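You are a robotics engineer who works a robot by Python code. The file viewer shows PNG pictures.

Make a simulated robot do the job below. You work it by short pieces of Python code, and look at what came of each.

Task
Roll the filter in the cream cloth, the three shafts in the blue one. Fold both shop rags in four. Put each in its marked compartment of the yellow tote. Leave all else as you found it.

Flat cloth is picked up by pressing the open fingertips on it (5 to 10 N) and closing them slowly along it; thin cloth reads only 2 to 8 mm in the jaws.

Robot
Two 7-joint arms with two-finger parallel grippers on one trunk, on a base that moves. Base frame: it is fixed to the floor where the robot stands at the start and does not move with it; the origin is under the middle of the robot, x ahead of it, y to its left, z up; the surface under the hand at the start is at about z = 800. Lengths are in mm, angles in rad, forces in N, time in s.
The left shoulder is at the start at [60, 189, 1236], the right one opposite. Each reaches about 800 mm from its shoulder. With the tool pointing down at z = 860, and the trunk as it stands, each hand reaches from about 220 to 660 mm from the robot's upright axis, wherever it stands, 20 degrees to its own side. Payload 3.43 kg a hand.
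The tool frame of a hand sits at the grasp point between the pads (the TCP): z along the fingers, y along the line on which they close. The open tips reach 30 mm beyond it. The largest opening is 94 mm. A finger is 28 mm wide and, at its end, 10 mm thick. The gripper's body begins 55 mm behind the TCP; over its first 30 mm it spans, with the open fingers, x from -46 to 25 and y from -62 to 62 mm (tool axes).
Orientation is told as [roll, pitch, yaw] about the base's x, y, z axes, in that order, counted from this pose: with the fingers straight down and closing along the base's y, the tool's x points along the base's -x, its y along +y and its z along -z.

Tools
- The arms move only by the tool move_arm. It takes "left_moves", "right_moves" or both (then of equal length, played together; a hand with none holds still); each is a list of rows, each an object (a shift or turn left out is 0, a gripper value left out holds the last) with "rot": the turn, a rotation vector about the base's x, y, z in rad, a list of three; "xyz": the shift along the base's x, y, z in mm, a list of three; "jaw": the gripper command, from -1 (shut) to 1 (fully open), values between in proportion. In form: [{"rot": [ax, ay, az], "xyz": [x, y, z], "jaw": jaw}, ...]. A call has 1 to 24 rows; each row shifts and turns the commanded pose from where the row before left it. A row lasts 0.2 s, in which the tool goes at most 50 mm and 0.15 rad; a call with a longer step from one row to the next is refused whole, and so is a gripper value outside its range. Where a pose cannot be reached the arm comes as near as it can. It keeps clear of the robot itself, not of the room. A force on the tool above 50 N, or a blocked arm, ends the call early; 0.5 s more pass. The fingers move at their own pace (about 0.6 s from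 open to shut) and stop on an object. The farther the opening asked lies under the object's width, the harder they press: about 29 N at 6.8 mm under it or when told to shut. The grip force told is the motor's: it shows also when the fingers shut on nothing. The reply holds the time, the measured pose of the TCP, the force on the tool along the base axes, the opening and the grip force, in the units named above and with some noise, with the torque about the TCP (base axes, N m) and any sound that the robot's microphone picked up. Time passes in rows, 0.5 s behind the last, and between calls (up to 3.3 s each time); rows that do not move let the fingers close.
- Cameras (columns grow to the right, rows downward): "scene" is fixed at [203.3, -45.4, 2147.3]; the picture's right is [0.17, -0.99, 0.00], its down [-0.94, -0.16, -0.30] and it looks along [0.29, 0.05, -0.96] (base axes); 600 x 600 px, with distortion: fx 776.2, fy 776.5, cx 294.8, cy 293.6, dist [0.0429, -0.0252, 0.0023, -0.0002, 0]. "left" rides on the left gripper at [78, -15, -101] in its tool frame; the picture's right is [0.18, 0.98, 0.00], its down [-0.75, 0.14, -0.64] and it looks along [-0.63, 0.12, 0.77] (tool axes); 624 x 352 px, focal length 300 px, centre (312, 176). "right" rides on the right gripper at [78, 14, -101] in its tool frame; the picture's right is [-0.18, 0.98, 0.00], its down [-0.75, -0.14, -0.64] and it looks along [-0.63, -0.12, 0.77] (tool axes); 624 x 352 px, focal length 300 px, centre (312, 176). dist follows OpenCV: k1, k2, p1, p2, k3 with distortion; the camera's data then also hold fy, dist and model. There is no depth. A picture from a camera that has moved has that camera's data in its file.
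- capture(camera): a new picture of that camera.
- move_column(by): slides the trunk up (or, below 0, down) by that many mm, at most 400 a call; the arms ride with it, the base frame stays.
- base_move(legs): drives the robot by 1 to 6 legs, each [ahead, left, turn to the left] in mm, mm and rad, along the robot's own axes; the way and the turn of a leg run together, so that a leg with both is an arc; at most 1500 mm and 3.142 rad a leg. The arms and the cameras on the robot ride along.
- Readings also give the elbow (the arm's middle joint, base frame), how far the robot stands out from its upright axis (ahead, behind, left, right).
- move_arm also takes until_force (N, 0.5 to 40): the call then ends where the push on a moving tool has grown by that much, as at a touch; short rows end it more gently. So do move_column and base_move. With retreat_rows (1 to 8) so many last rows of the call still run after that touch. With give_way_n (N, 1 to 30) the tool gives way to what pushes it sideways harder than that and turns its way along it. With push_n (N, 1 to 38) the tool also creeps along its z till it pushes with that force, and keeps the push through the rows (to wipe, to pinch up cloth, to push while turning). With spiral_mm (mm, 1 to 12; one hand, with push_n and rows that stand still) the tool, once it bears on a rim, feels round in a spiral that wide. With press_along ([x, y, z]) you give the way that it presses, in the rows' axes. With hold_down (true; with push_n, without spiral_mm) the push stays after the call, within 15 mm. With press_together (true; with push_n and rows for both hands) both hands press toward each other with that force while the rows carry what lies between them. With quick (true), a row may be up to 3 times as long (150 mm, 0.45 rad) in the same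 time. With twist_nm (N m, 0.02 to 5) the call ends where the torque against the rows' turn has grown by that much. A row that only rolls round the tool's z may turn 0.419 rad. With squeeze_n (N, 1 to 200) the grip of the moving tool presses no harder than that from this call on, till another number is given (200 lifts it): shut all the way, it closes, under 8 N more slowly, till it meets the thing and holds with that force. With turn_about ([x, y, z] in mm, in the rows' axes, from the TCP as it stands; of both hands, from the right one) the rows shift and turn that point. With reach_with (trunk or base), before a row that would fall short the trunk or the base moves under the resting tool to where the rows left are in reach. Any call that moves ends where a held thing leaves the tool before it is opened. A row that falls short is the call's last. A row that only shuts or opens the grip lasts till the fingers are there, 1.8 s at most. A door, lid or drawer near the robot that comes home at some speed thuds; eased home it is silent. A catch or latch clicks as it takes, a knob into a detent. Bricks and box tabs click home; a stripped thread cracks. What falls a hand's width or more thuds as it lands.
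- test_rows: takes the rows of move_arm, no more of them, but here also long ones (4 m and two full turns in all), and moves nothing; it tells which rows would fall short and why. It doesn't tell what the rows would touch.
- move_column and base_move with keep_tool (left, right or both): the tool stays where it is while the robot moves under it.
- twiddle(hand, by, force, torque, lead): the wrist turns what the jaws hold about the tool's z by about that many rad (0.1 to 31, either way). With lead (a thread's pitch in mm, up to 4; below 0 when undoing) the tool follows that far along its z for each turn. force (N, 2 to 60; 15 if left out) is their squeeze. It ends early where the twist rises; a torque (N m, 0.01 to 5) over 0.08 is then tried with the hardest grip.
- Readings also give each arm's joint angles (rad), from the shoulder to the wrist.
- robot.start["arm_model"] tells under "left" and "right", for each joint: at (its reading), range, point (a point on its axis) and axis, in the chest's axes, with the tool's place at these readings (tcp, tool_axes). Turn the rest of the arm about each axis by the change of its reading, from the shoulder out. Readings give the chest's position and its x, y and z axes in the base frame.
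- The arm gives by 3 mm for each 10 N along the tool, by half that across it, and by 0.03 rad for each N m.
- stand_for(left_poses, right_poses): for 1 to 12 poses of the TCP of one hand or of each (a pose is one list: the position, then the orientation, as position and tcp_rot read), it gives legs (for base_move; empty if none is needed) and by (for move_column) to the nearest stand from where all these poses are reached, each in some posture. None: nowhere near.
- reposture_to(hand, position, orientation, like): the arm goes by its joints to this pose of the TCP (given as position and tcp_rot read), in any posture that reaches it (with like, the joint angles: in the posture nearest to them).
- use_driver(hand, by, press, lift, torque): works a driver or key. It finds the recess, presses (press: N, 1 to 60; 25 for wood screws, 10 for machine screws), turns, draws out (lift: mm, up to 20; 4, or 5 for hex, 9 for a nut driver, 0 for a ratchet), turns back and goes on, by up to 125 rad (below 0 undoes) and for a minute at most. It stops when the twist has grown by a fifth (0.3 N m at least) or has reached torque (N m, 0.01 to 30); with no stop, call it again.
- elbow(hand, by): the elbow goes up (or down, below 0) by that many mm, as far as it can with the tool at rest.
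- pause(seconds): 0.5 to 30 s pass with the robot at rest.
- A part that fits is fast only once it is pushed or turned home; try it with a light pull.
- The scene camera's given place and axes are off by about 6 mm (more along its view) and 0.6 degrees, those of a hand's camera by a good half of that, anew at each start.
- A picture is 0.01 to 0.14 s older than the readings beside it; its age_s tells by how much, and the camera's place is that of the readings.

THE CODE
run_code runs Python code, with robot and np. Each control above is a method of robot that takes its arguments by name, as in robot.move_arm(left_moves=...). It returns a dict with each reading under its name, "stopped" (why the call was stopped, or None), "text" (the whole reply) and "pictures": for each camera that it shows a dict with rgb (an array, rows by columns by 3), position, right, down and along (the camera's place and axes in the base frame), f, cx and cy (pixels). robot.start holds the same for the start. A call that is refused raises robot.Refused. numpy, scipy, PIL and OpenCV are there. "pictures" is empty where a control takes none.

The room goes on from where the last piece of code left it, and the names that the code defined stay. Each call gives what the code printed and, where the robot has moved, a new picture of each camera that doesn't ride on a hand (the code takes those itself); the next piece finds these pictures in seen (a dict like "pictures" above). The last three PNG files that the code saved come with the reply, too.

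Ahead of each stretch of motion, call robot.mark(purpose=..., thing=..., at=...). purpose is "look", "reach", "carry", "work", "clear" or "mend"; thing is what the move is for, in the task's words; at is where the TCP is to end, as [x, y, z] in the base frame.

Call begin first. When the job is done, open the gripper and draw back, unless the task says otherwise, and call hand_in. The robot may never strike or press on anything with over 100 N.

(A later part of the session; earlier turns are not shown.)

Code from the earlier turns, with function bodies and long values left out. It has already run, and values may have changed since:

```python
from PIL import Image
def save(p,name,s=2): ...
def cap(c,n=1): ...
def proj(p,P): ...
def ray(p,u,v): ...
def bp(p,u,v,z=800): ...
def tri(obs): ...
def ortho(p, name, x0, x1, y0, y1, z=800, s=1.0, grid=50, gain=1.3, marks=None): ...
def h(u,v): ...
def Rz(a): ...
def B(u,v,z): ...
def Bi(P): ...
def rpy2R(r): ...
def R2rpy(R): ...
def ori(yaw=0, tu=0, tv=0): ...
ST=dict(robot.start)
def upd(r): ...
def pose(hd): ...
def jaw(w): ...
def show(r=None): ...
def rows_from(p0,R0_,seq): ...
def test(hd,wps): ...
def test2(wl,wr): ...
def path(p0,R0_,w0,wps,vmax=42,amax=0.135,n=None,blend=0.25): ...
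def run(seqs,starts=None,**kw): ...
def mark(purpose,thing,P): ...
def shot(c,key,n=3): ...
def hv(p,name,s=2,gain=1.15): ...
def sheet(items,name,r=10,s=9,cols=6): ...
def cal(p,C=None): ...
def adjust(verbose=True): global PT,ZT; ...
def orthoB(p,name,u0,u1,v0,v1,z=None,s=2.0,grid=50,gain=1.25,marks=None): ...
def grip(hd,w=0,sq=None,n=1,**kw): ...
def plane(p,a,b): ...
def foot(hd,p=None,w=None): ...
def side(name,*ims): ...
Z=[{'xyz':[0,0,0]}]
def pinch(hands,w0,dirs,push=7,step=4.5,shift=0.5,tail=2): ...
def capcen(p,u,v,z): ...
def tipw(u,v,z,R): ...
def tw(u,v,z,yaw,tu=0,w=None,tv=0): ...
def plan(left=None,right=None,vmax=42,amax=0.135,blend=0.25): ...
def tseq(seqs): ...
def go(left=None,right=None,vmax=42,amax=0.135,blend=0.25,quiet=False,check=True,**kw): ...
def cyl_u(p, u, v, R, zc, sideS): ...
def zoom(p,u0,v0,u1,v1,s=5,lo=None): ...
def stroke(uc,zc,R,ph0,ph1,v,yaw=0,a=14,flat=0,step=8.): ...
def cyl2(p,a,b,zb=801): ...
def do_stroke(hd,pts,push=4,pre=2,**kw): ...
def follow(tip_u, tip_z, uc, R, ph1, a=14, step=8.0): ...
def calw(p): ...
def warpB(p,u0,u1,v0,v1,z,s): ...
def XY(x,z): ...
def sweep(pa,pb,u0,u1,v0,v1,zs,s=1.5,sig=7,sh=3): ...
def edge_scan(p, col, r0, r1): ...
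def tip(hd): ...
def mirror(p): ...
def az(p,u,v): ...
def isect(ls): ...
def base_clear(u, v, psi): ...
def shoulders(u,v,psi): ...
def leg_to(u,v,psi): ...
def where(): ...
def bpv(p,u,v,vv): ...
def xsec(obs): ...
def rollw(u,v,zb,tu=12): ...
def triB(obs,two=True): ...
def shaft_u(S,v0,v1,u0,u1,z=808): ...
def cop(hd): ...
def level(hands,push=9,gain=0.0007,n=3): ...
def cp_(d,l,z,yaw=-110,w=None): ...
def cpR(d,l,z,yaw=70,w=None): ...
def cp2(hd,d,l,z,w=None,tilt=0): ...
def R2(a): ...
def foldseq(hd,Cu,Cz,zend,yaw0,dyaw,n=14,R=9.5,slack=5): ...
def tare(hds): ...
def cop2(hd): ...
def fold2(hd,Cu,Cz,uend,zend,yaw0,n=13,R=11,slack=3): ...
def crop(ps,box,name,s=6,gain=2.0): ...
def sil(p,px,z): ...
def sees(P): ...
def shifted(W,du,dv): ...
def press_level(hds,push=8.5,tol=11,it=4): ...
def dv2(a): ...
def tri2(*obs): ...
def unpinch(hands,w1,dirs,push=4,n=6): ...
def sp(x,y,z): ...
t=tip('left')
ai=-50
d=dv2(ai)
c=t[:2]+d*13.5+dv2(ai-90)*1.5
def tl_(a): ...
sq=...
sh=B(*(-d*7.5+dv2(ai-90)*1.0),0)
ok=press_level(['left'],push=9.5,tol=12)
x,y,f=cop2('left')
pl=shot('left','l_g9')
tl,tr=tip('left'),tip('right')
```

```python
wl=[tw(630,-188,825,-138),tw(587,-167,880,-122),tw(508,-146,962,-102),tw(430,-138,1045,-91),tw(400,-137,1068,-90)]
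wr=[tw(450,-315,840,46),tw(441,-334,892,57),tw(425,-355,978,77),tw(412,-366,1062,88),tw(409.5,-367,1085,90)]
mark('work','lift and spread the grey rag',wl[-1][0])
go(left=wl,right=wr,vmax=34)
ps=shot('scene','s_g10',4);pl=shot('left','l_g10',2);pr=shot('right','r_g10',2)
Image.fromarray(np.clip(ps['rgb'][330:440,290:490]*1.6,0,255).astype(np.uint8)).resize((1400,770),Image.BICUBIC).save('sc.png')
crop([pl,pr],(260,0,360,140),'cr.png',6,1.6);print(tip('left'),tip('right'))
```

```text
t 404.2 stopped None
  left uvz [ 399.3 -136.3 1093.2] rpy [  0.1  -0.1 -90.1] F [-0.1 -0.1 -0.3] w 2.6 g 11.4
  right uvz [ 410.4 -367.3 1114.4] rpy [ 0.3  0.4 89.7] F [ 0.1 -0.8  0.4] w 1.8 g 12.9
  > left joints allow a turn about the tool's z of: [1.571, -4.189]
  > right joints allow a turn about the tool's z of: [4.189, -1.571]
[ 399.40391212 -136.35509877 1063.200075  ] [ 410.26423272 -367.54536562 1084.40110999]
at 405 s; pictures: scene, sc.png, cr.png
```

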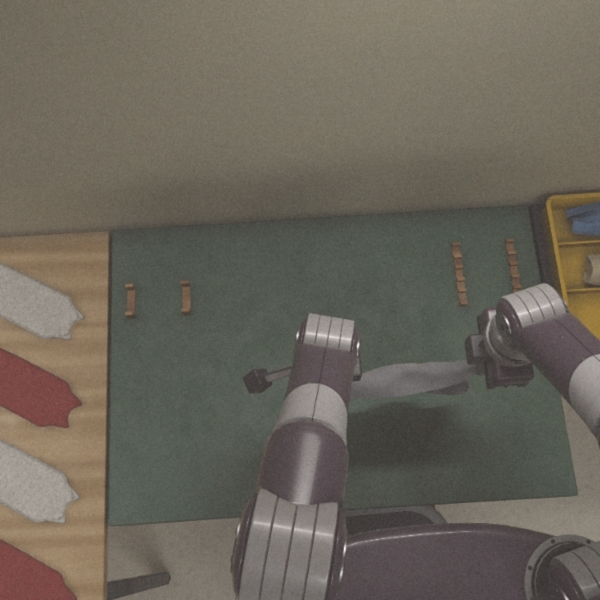

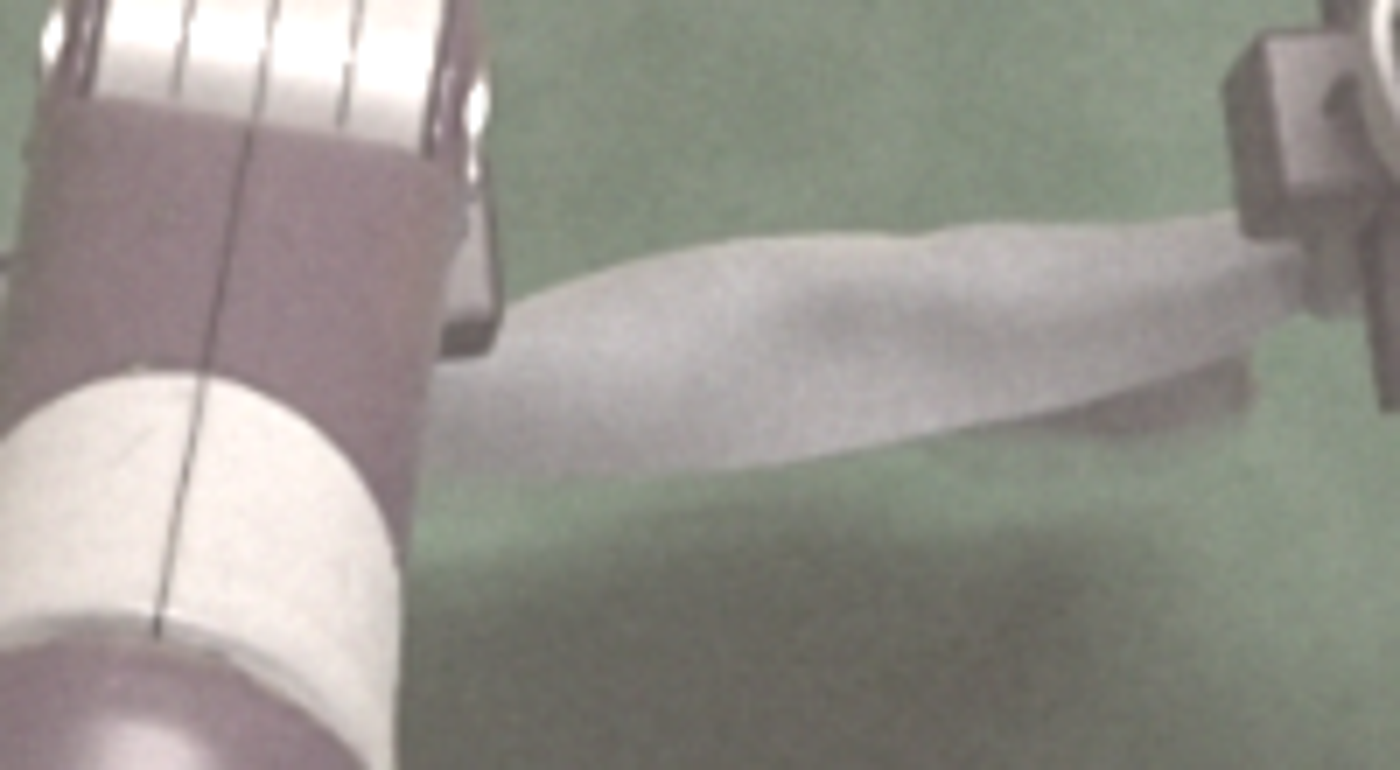

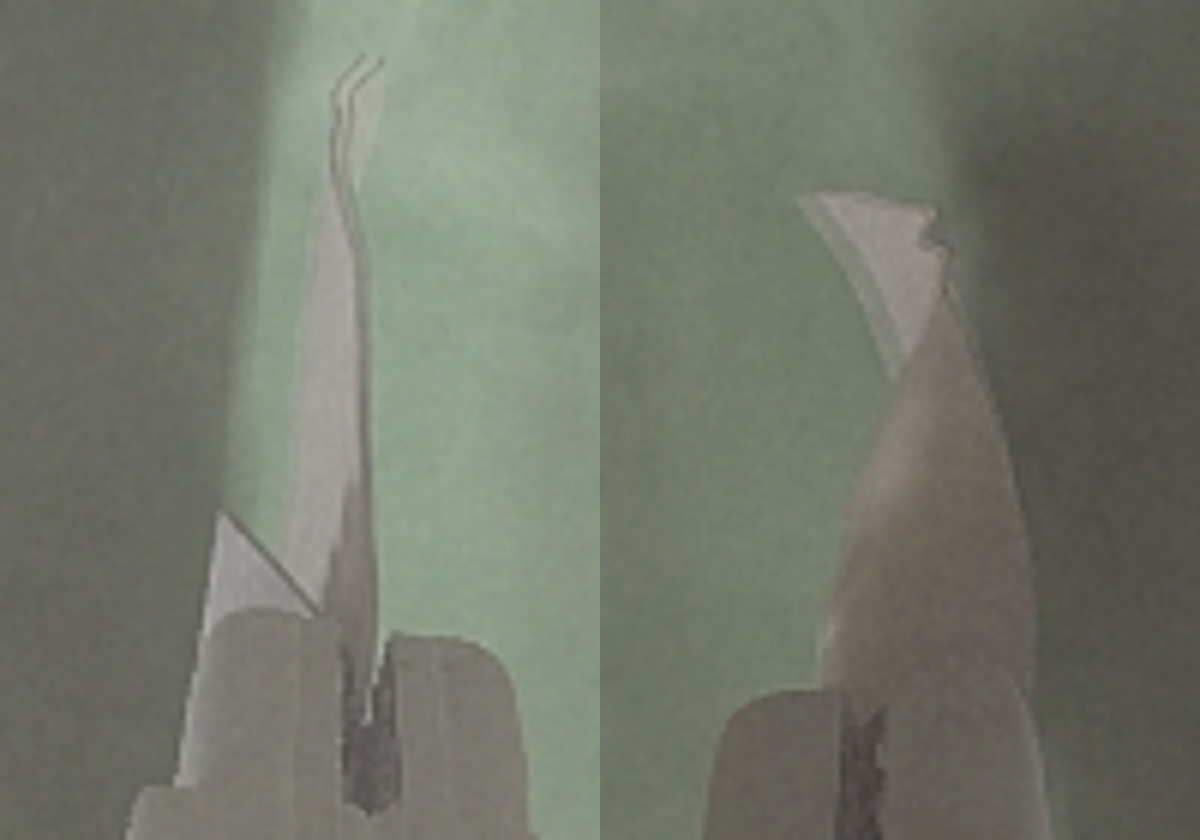

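```python
pr=shot('right','r_g11',1);pr=shot('right','r_g11',3);crop([pr],(265,10,355,135),'cr.png',9,2.0)
for z in(840,860,880): print(z,Bi(bp(cal(pr),260+(805-600)/6,197/6,z)).round(1),Bi(bp(cal(pr),260+(935-600)/6,210/6,z)).round(1),Bi(bp(cal(pl),260+372/6,57/6,z)).round(1))
```

```text
840 [ 430.5 -362.   840. ] [ 406.5 -355.2  840. ] [ 405.6 -126.2  840. ]
860 [ 428.6 -366.4  860. ] [ 405.9 -360.   860. ] [ 404.3 -122.4  860. ]
880 [ 426.8 -370.7  880. ] [ 405.3 -364.7  880. ] [ 403.  -118.5  880. ]
at 409 s; pictures: cr.png
```

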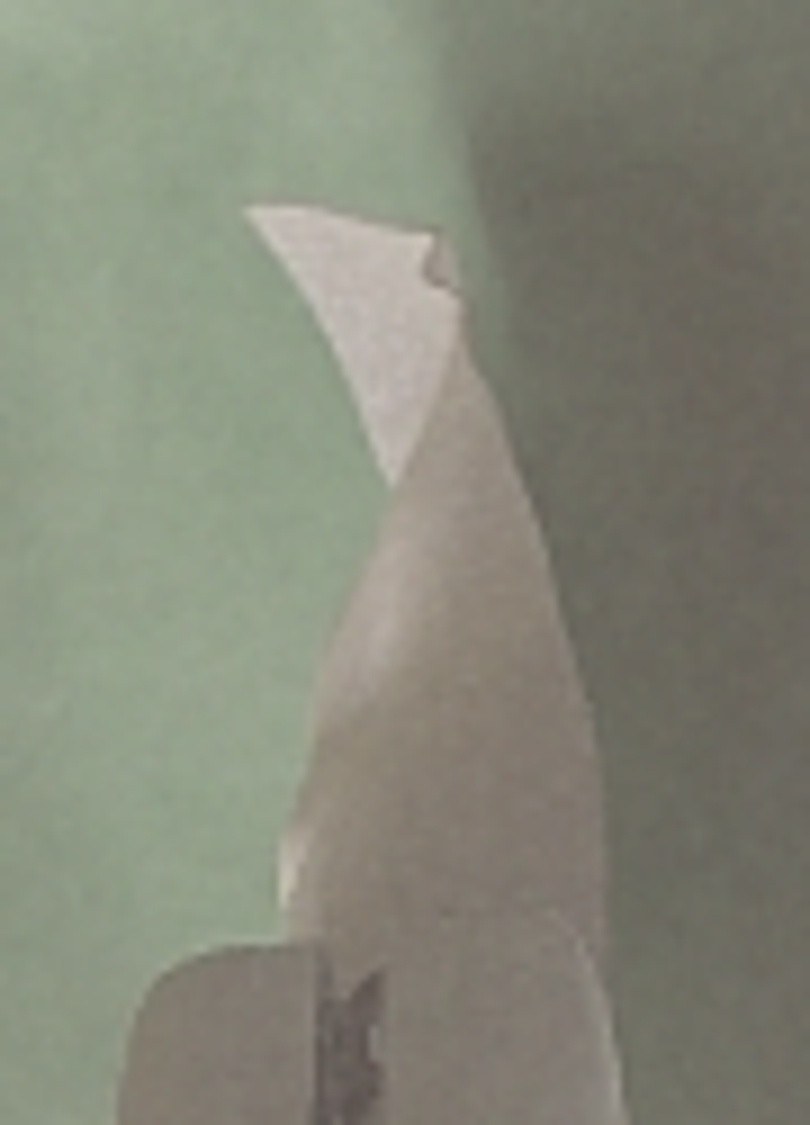

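```python
pts=[(362,0,1048),(350,0,1026),(368,11,1006),(405,23,981),(450,25,950),(500,25,908),(520,25,888)]
wl=[tw(u,-135.5+dv,z-6.5,-90) for u,dv,z in pts];wr=[tw(u+9.5,-368+dv,z+11.5,90) for u,dv,z in pts]
mark('work','lay the grey rag out on the mat',wl[-1][0])
go(left=wl,right=wr,vmax=20)
pl=shot('left','l_g12');pr=shot('right','r_g12');hv(pl,'hl.png',gain=1.4);hv(pr,'hr.png',gain=1.6);print(tip('left'),tip('right'))
ps=shot('scene','s_g12',8);orthoB(ps,'o_grey.png',330,600,-400,-60,z=802,s=3.5,grid=20,gain=1.6)
```

```text
t 413.5 stopped None
  left uvz [ 520.5 -111.4  911.7] rpy [  0.   -0.2 -90.2] F [-0.3 -0.1 -0.2] w 2.6 g 11.2
  right uvz [ 529.2 -343.3  929.5] rpy [-0.2 -0.1 90.3] F [ 0.7 -0.4  0.6] w 1.8 g 13.1
  > left joints allow a turn about the tool's z of: [1.571, -4.363]
  > right joints allow a turn about the tool's z of: [4.363, -1.571]
[ 520.4599496  -111.50303485  881.700135  ] [ 529.28315083 -343.2366629   899.5003    ]
at 414 s; pictures: scene, hl.png, hr.png, o_grey.png
```

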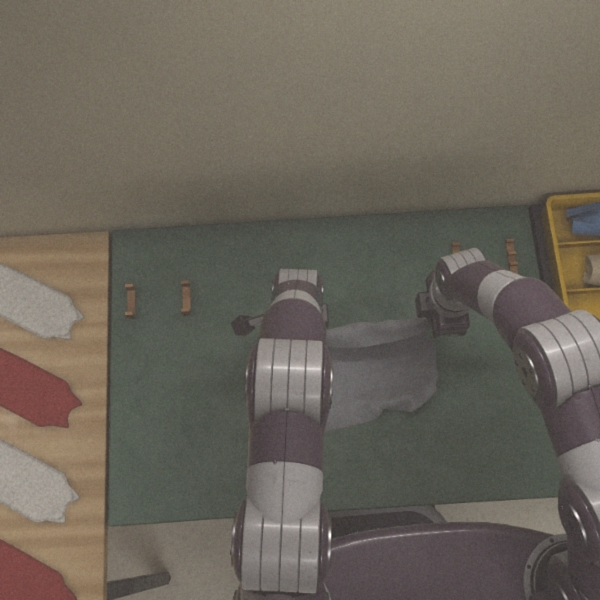

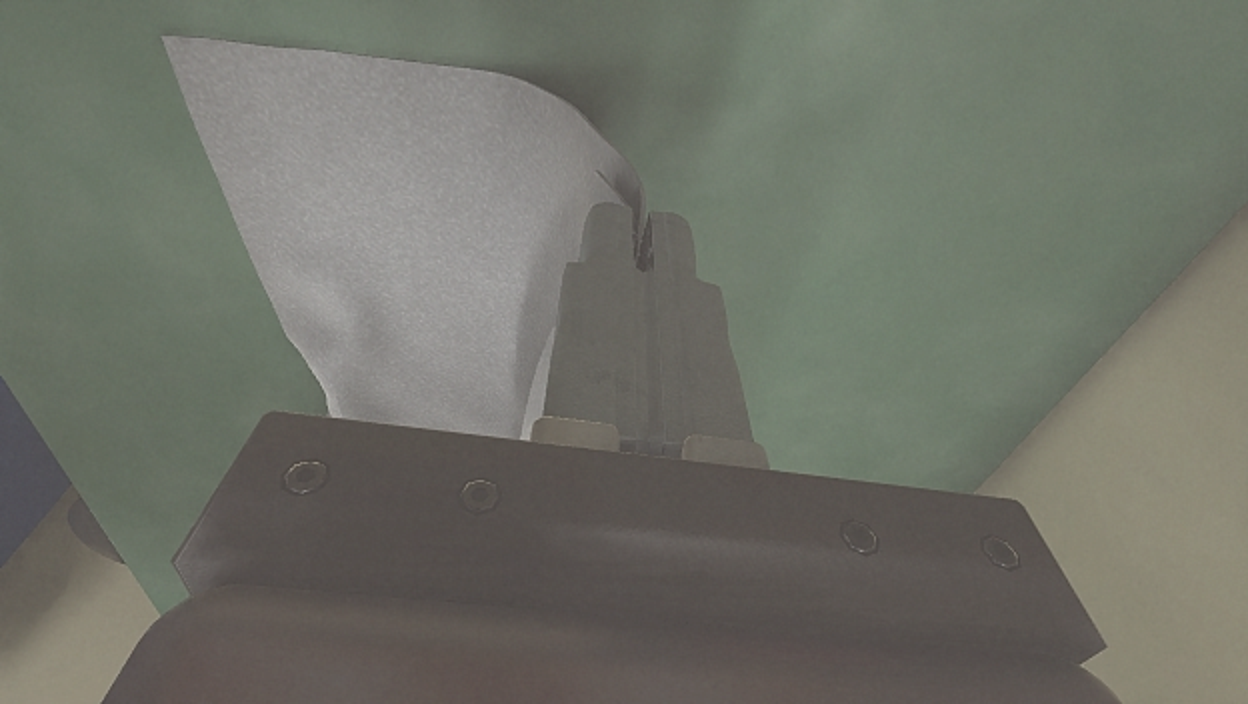

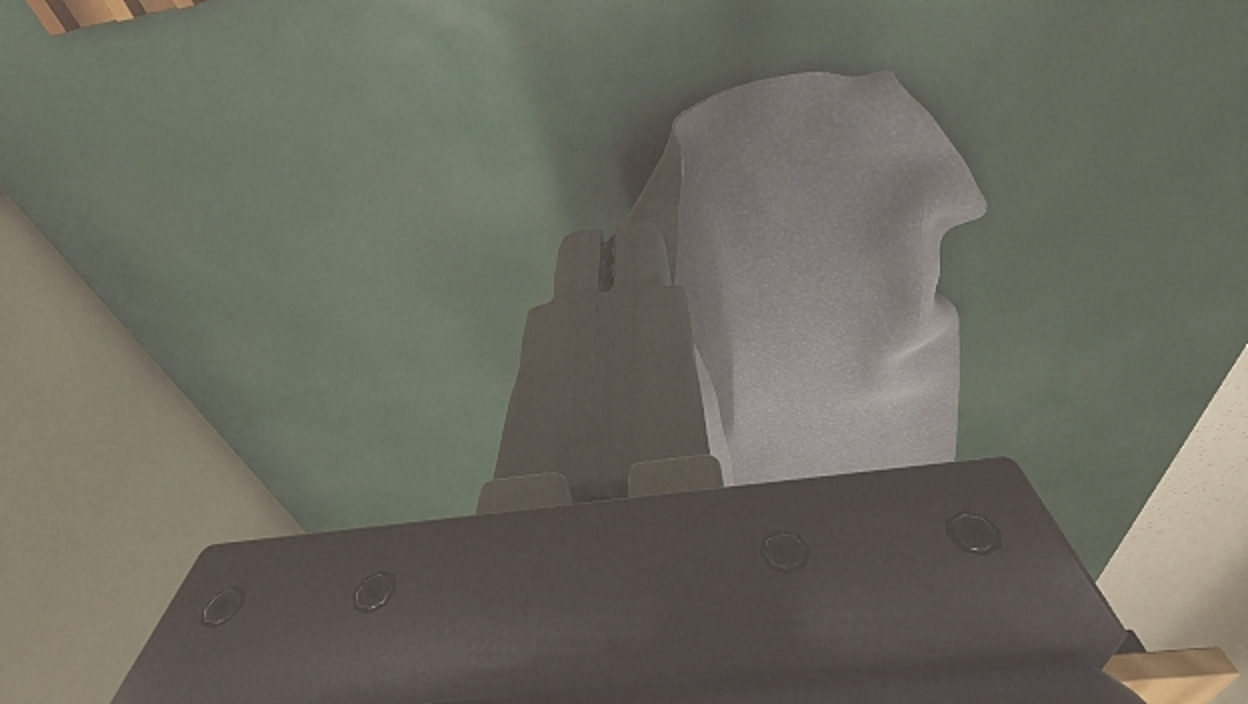

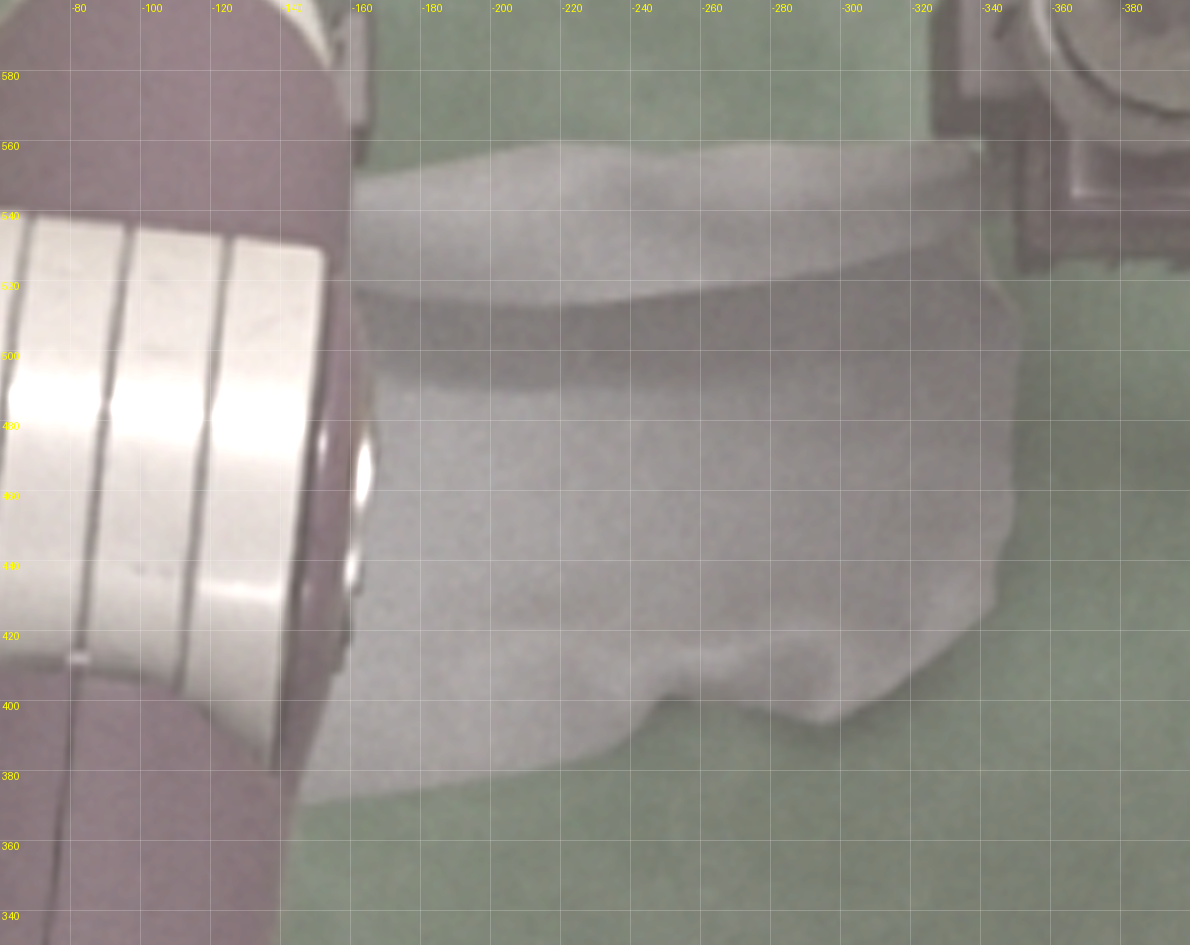

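```python
dd=B(92,55,0)
print(robot.test_rows(left_moves=[{'xyz':[float(a) for a in dd]}],right_moves=[{'xyz':[float(a) for a in dd]}])['text'])
mark('mend','tucked corner of the grey rag',pose('right')[0]+dd)
rows=[{'xyz':[float(a) for a in dd*f]} for f in(0.55,0.45)]+Z*2
r=upd(robot.move_arm(left_moves=rows,right_moves=rows,quick=True));show(r)
pl=shot('left','l_g13');pr=shot('right','r_g13');hv(pl,'hl.png',gain=1.4);hv(pr,'hr.png',gain=1.6);print(tip('left'),tip('right'))
ps=shot('scene','s_g13',8);orthoB(ps,'o_grey.png',400,670,-370,-30,z=802,s=3.5,grid=20,gain=1.6)
```

```text
every row is in reach
t 414.9 stopped None
  left uvz [612.9 -55.3 911.2] rpy [  0.   -0.2 -90.1] F [-0.5  0.1 -0.3] w 2.6 g 10.9
  right uvz [ 621.3 -287.7  929.6] rpy [-0.3 -0.3 90.1] F [ 0.4 -0.1  0.6] w 1.8 g 12.6
  > left joints allow a turn about the tool's z of: [1.396, -4.538]
  > right joints allow a turn about the tool's z of: [4.189, -1.571]
[612.85433876 -55.38363746 881.20024   ] [ 621.47047245 -287.55771777  899.60074999]
at 415 s; pictures: scene, hl.png, hr.png, o_grey.png
```

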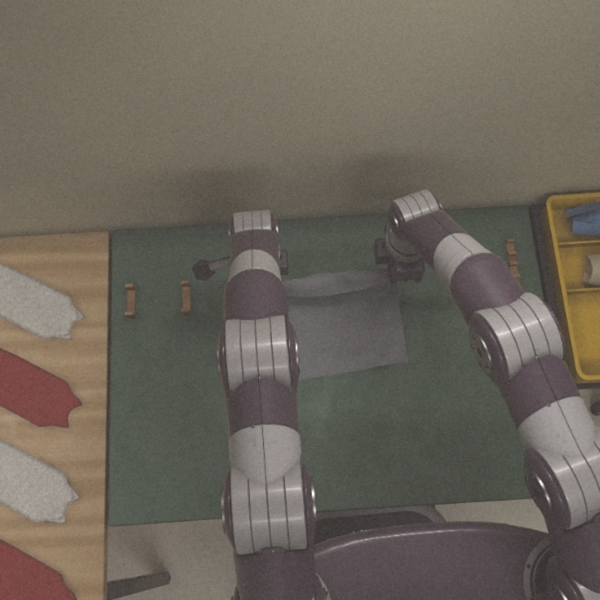

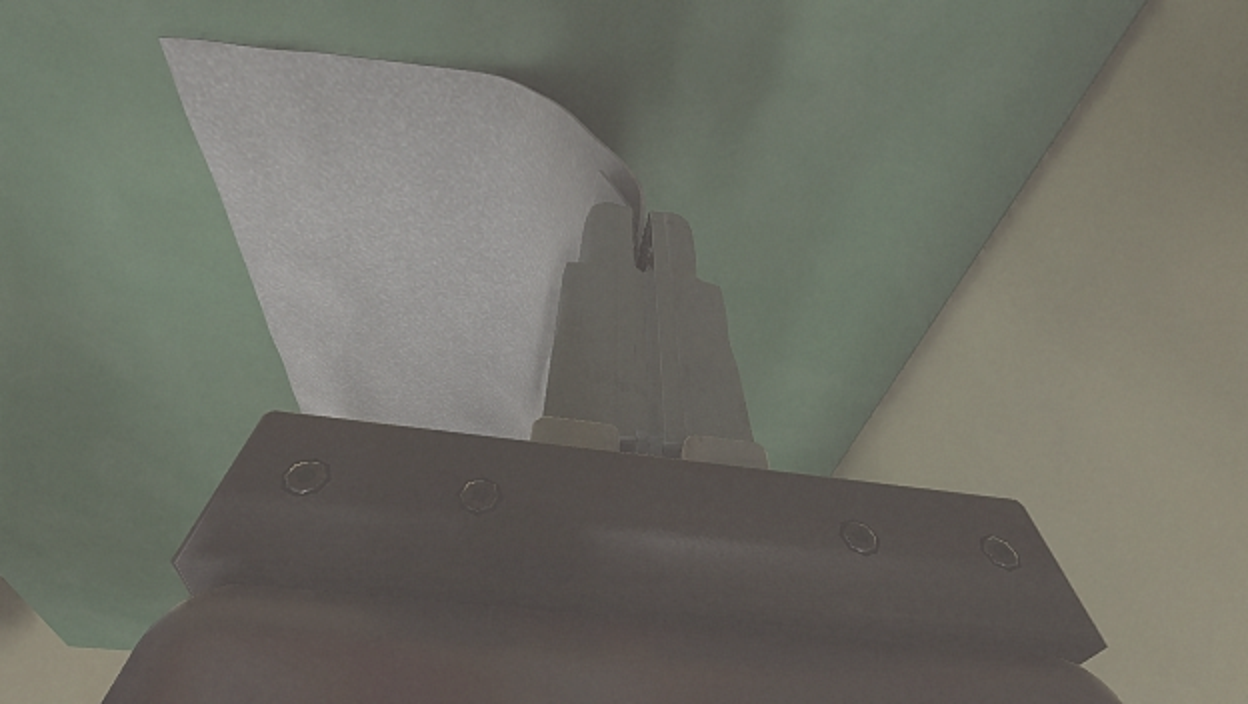

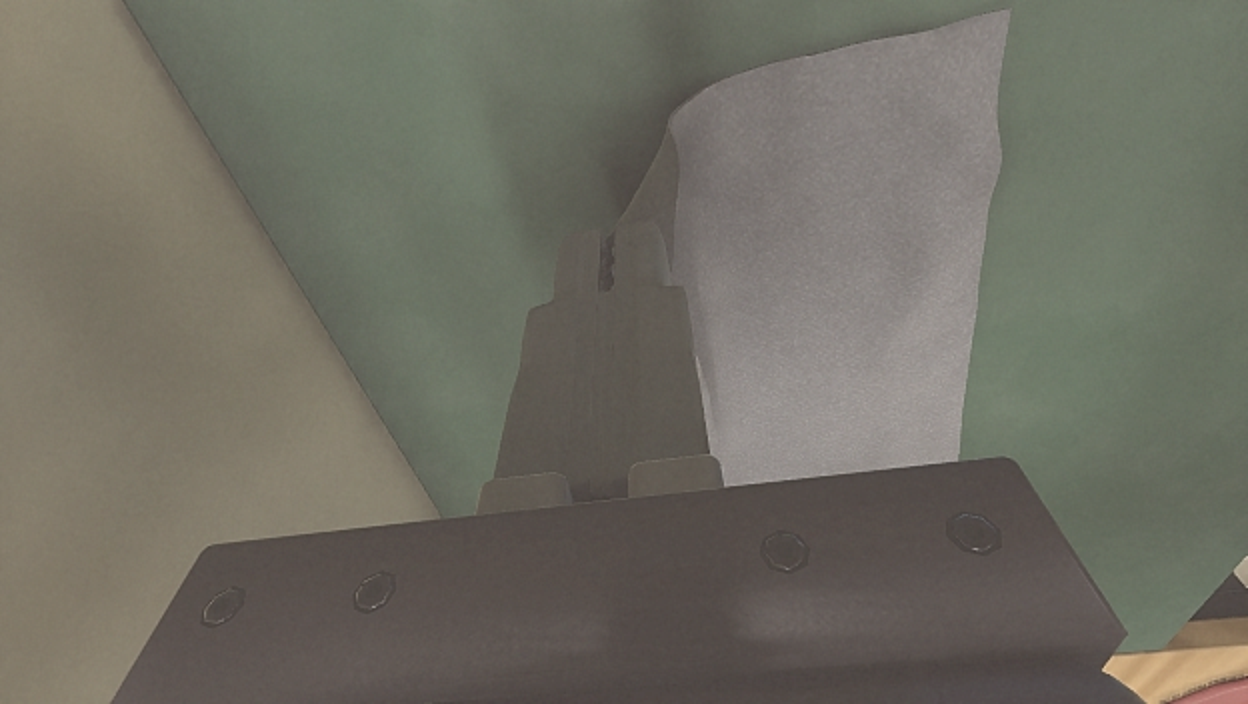

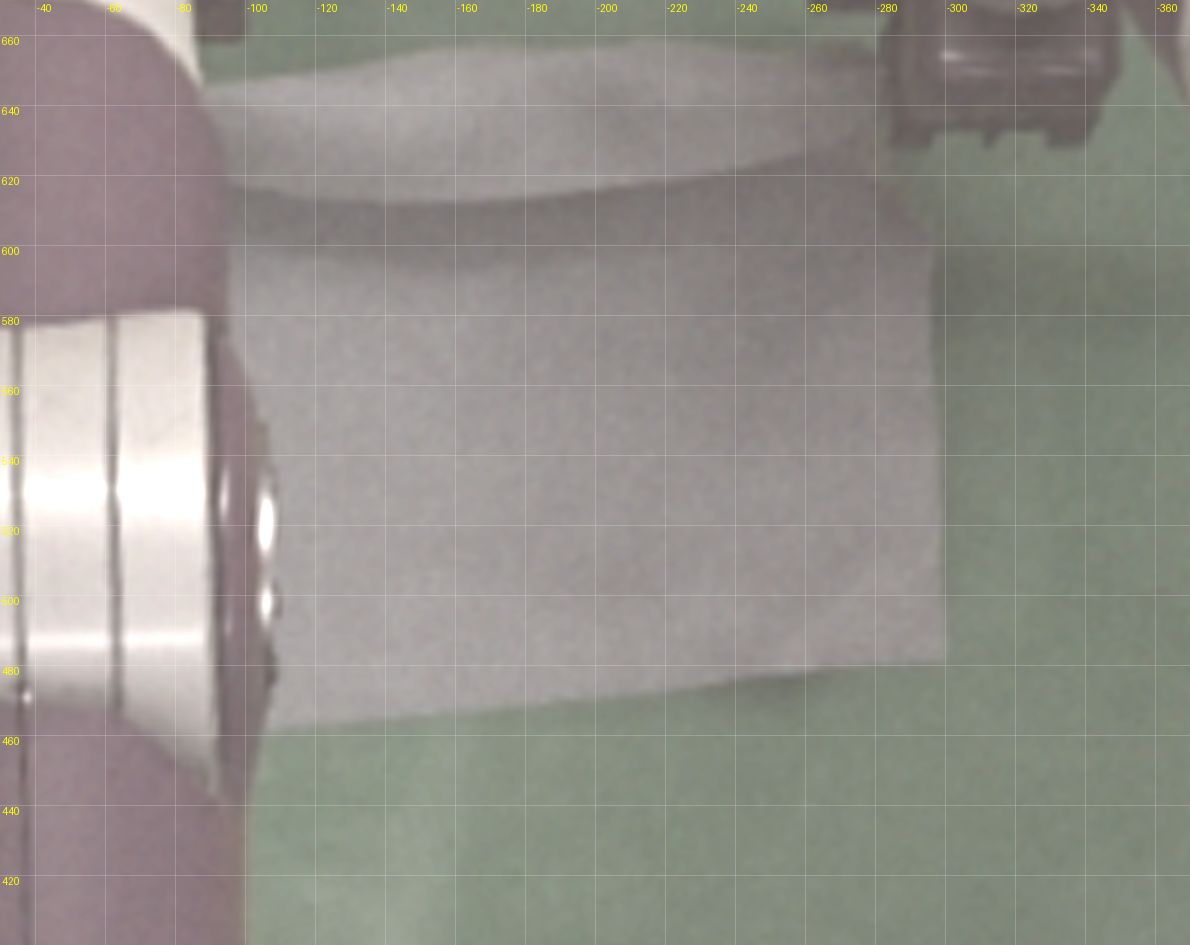

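```python
print(capcen(pl,160,38,799), capcen(pr,1009,9,804))
print(tip('left'),tip('right'))
```

```text
[457.8 -52.5 799. ] [ 491.3 -307.1  804. ]
[612.85433876 -55.38363746 881.20024   ] [ 621.47047245 -287.55771777  899.60074999]
at 415 s; pictures: none, as the robot has not moved
```

```python
ps=shot('scene','s_g14'); 
orthoB(ps,'o1.png',400,720,-400,40,z=800,s=2.2,grid=50)
hv(pl,'a.png'); hv(pr,'b.png')
print(ST['left_opening'] if 'left_opening' in ST else [k for k in ST])
print(pose('left'),pose('right'))
```

```text
['stopped', 'text', 'time_s', 'left_position', 'left_tcp_rot', 'left_force', 'left_moment', 'left_width', 'left_finger_force', 'left_joint angles', 'left_elbow', 'right_position', 'right_tcp_rot', 'right_force', 'right_moment', 'right_width', 'right_finger_force', 'right_joint angles', 'right_elbow', 'trunk travel left (down, up)', 'robot x, y, heading', 'stands out', 'chest position', 'chest axes', 'pictures', 'arm_model', "left joints allow a turn about the tool's z of", 'left_mean force', 'right_mean force', 'stopped in row 6 (left hand)', "right joints allow a turn about the tool's z of", 'left hand out of reach, approached as far as the arm can', 'stopped in row 5 (right hand)', 'stopped in row 2 (right hand)', 'stopped in row 4 (right hand)', 'stopped in row 6 (right hand)', 'stopped in row 3 (right hand)']
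(array([608.9,  88.8, 911.2]), array([[-2.31670374e-01,  9.72793904e-01,  9.26686439e-04],
       [ 9.72786121e-01,  2.31672228e-01, -3.89116524e-03],
       [-3.99998933e-03,  0.00000000e+00, -9.99992000e-01]])) (array([ 671.2, -135.3,  929.6]), array([[ 0.23498258, -0.9719926 ,  0.00368507],
       [-0.97198672, -0.23495829,  0.00603484],
       [-0.00499998, -0.00499992, -0.999975  ]]))
at 415 s; pictures: o1.png, a.png, b.png
```

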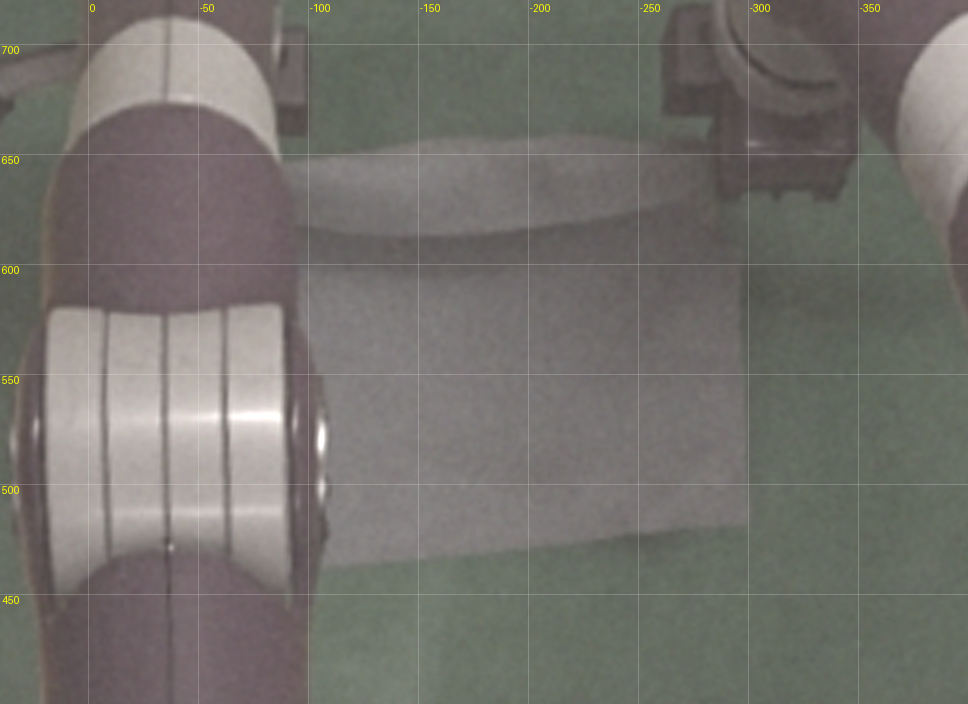

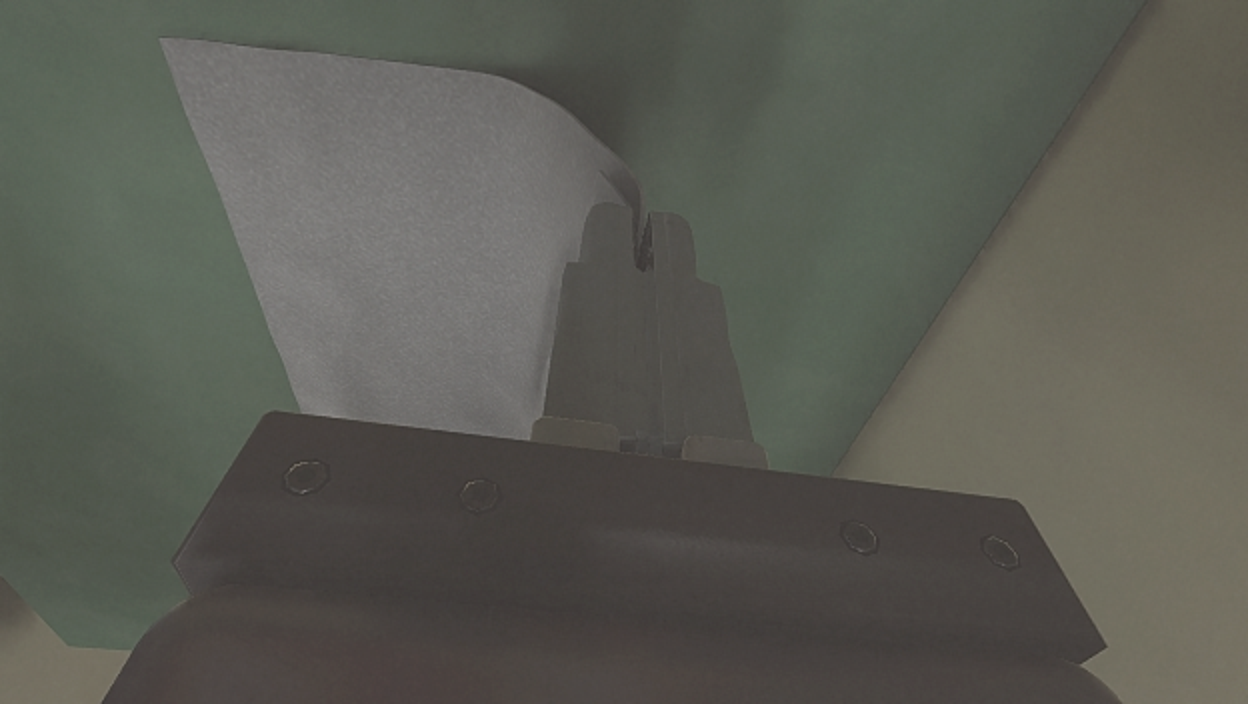

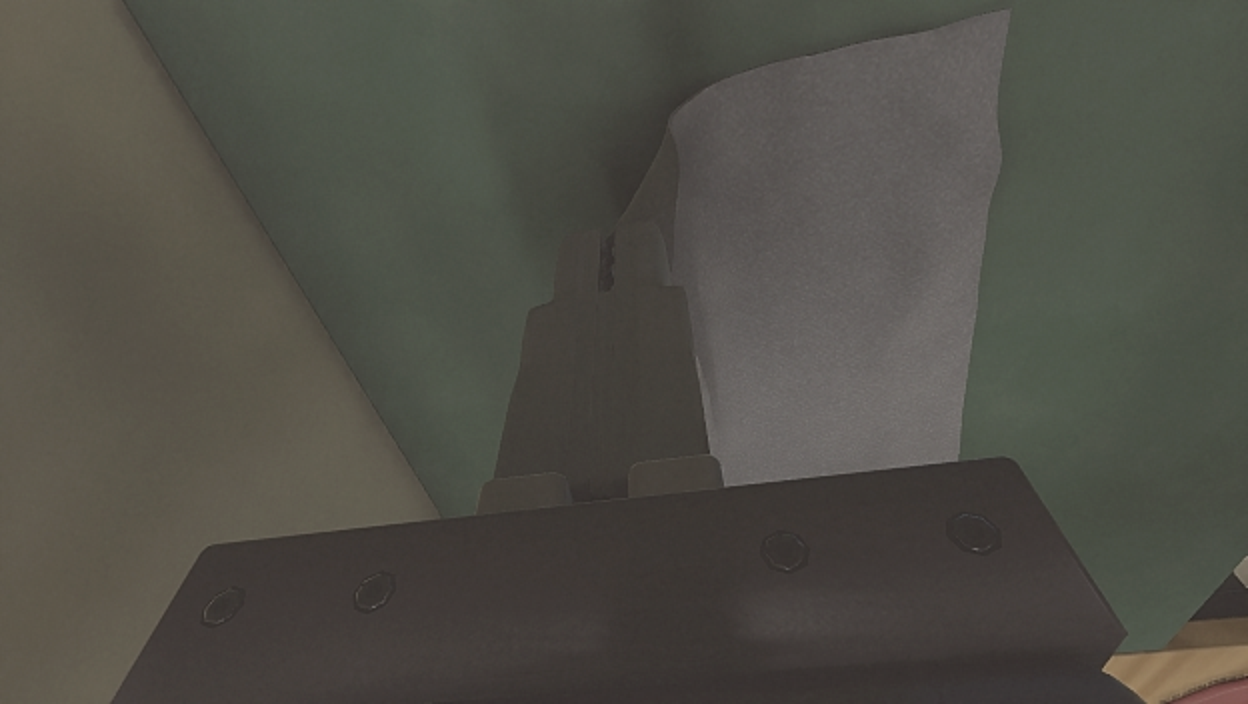

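```python
sk=5.5; e1=np.array([np.cos(np.radians(sk)),np.sin(np.radians(sk))]); e2=np.array([-e1[1],e1[0]])
cL=np.array([457.8,-52.5]); cR=np.array([491.3,-307.1])
def PL(x,hh,yaw=-90+sk):
    q=cL+x*e1-11*e2; return tw(q[0],q[1],798+hh,yaw)
def PR(x,hh,yaw=90+sk):
    q=cR+x*e1+11*e2; return tw(q[0],q[1],803+hh,yaw)
L=[PL(123,72,-88),PL(93,57,-86),PL(68,40),PL(52,23),PL(47,14)]
R=[PR(108,80,92),PR(80,60,94),PR(55,40),PR(39,23),PR(34,14)]
mark('work','grey shop rag',R[-1][0])
go(left=L,right=R,vmax=16)
pl=shot('left','l_g15'); pr=shot('right','r_g15'); hv(pl,'a.png'); hv(pr,'b.png')
ps=shot('scene','s_g15'); orthoB(ps,'o1.png',400,720,-400,40,z=800,s=2.2,grid=50)
print(tip('left'),tip('right'))
```

```text
t 417.7 stopped None
  left uvz [505.4 -59.4 841.8] rpy [ -0.2   0.1 -84.4] F [-0.1  0.2 -0.1] w 2.6 g 11.1
  right uvz [ 523.4 -293.2  847.2] rpy [ 0.2  0.3 95.4] F [ 0.5 -0.4  0.9] w 1.8 g 12.9
  > left joints allow a turn about the tool's z of: [1.396, -4.363]
  > right joints allow a turn about the tool's z of: [4.189, -1.571]
[505.3524243  -59.34350528 811.800195  ] [ 523.25766937 -293.33394781  817.200615  ]
at 418 s; pictures: scene, a.png, b.png, o1.png
```

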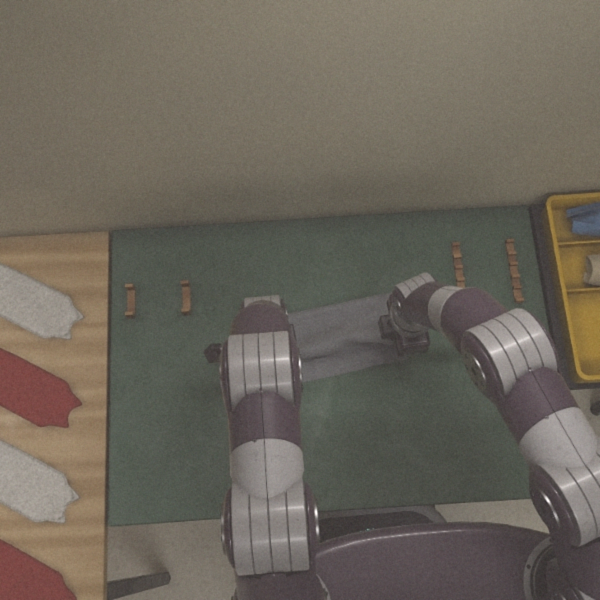

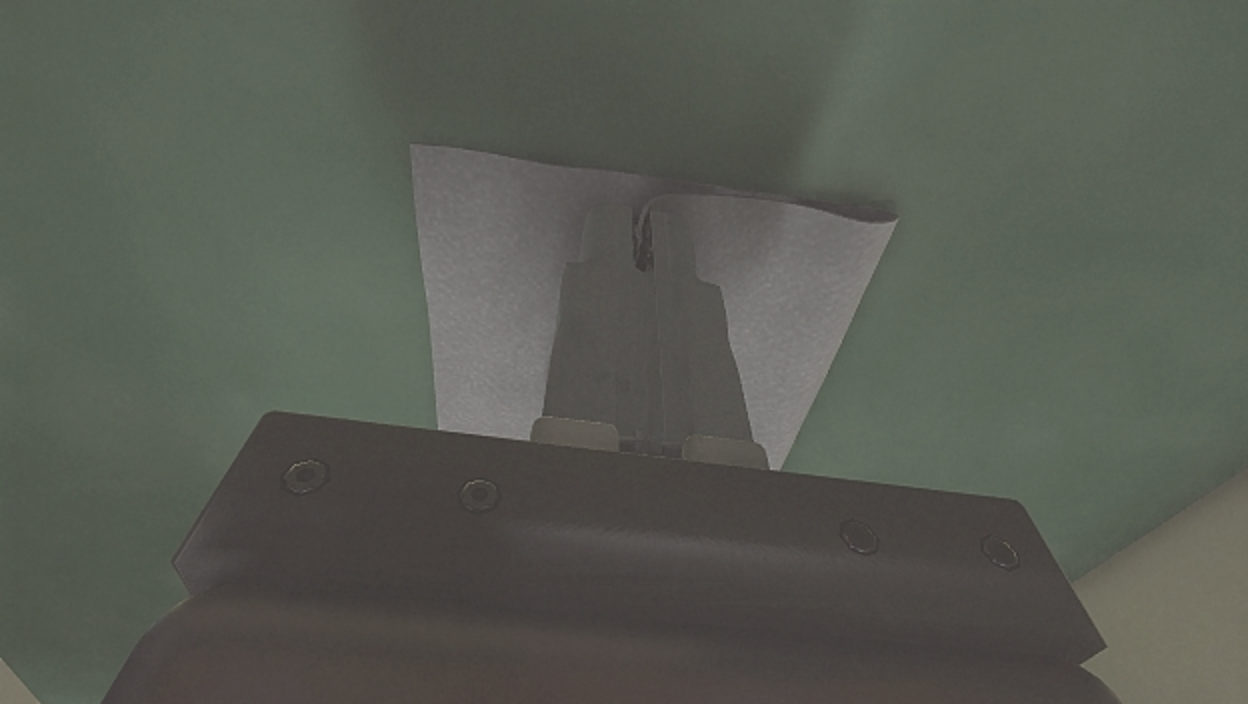

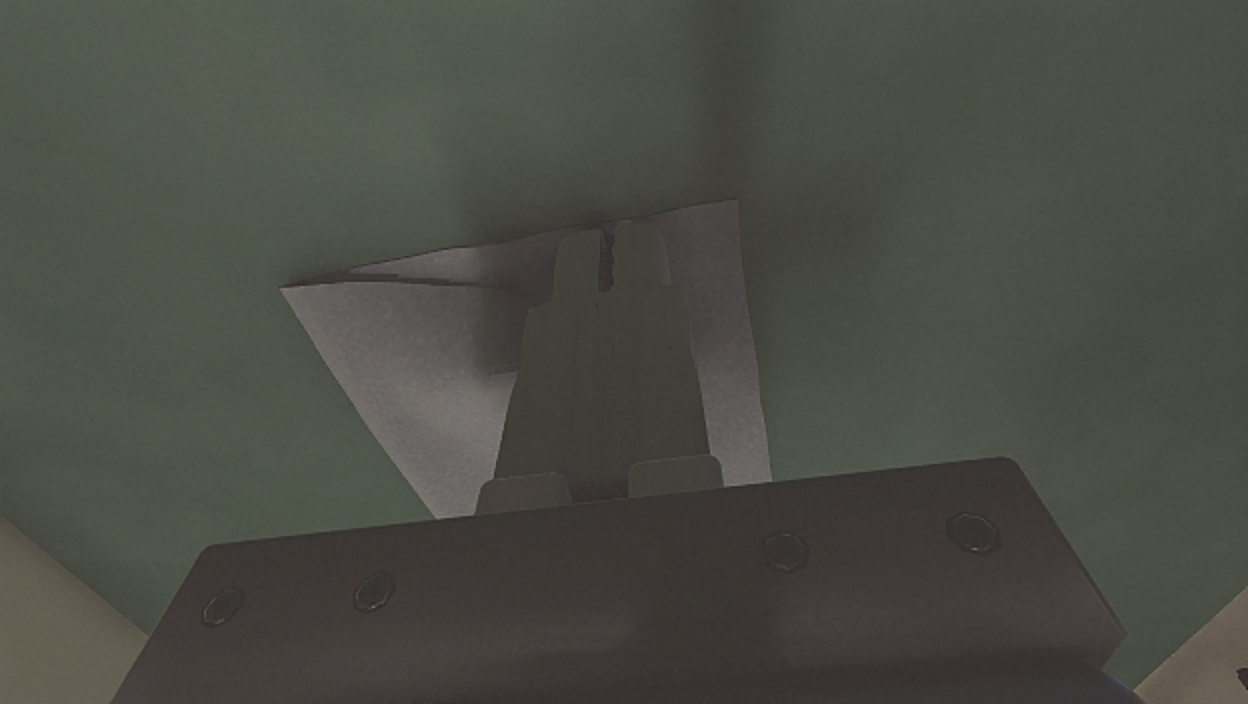

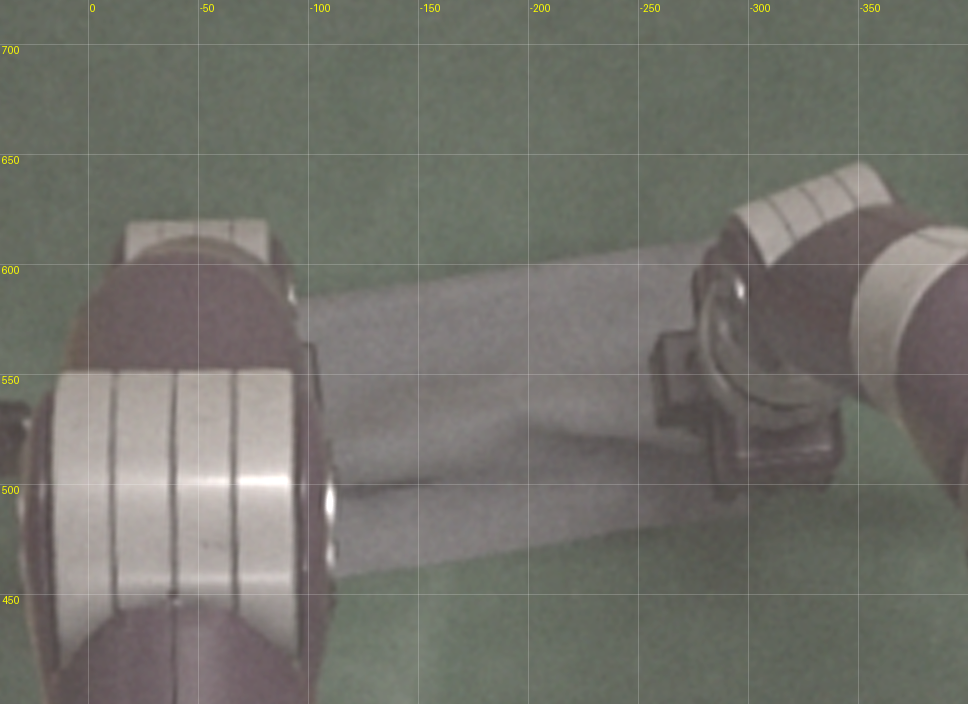

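```python
pl=shot('left','l_g15',8); pr=shot('right','r_g15',8); ps=shot('scene','s_g15',10)
def cr(p,box,name,s=6,lo=None,hi=None):
    a=p['rgb'][box[1]:box[3],box[0]:box[2]].astype(float)
    lo=np.percentile(a,1) if lo is None else lo; hi=np.percentile(a,99.5) if hi is None else hi
    a=np.clip((a-lo)/(hi-lo),0,1)**0.8*255
    Image.fromarray(a.astype(np.uint8)).resize((a.shape[1]*s,a.shape[0]*s),Image.BICUBIC).save(name)
cr(pr,(130,85,400,270),'b.png',4)
cr(pl,(195,60,460,240),'a.png',4)
cr(ps,(280,280,420,395),'c.png',8)
print(capcen(pl,411,144,799),capcen(pl,898,216,801),capcen(pr,738,199,804),capcen(pr,280,287,806))
```

```text
[447.4 -51.5 799. ] [569.8 -34.3 801. ] [ 493.5 -304.7  804. ] [ 616.7 -290.3  806. ]
at 418 s; pictures: b.png, a.png, c.png
```

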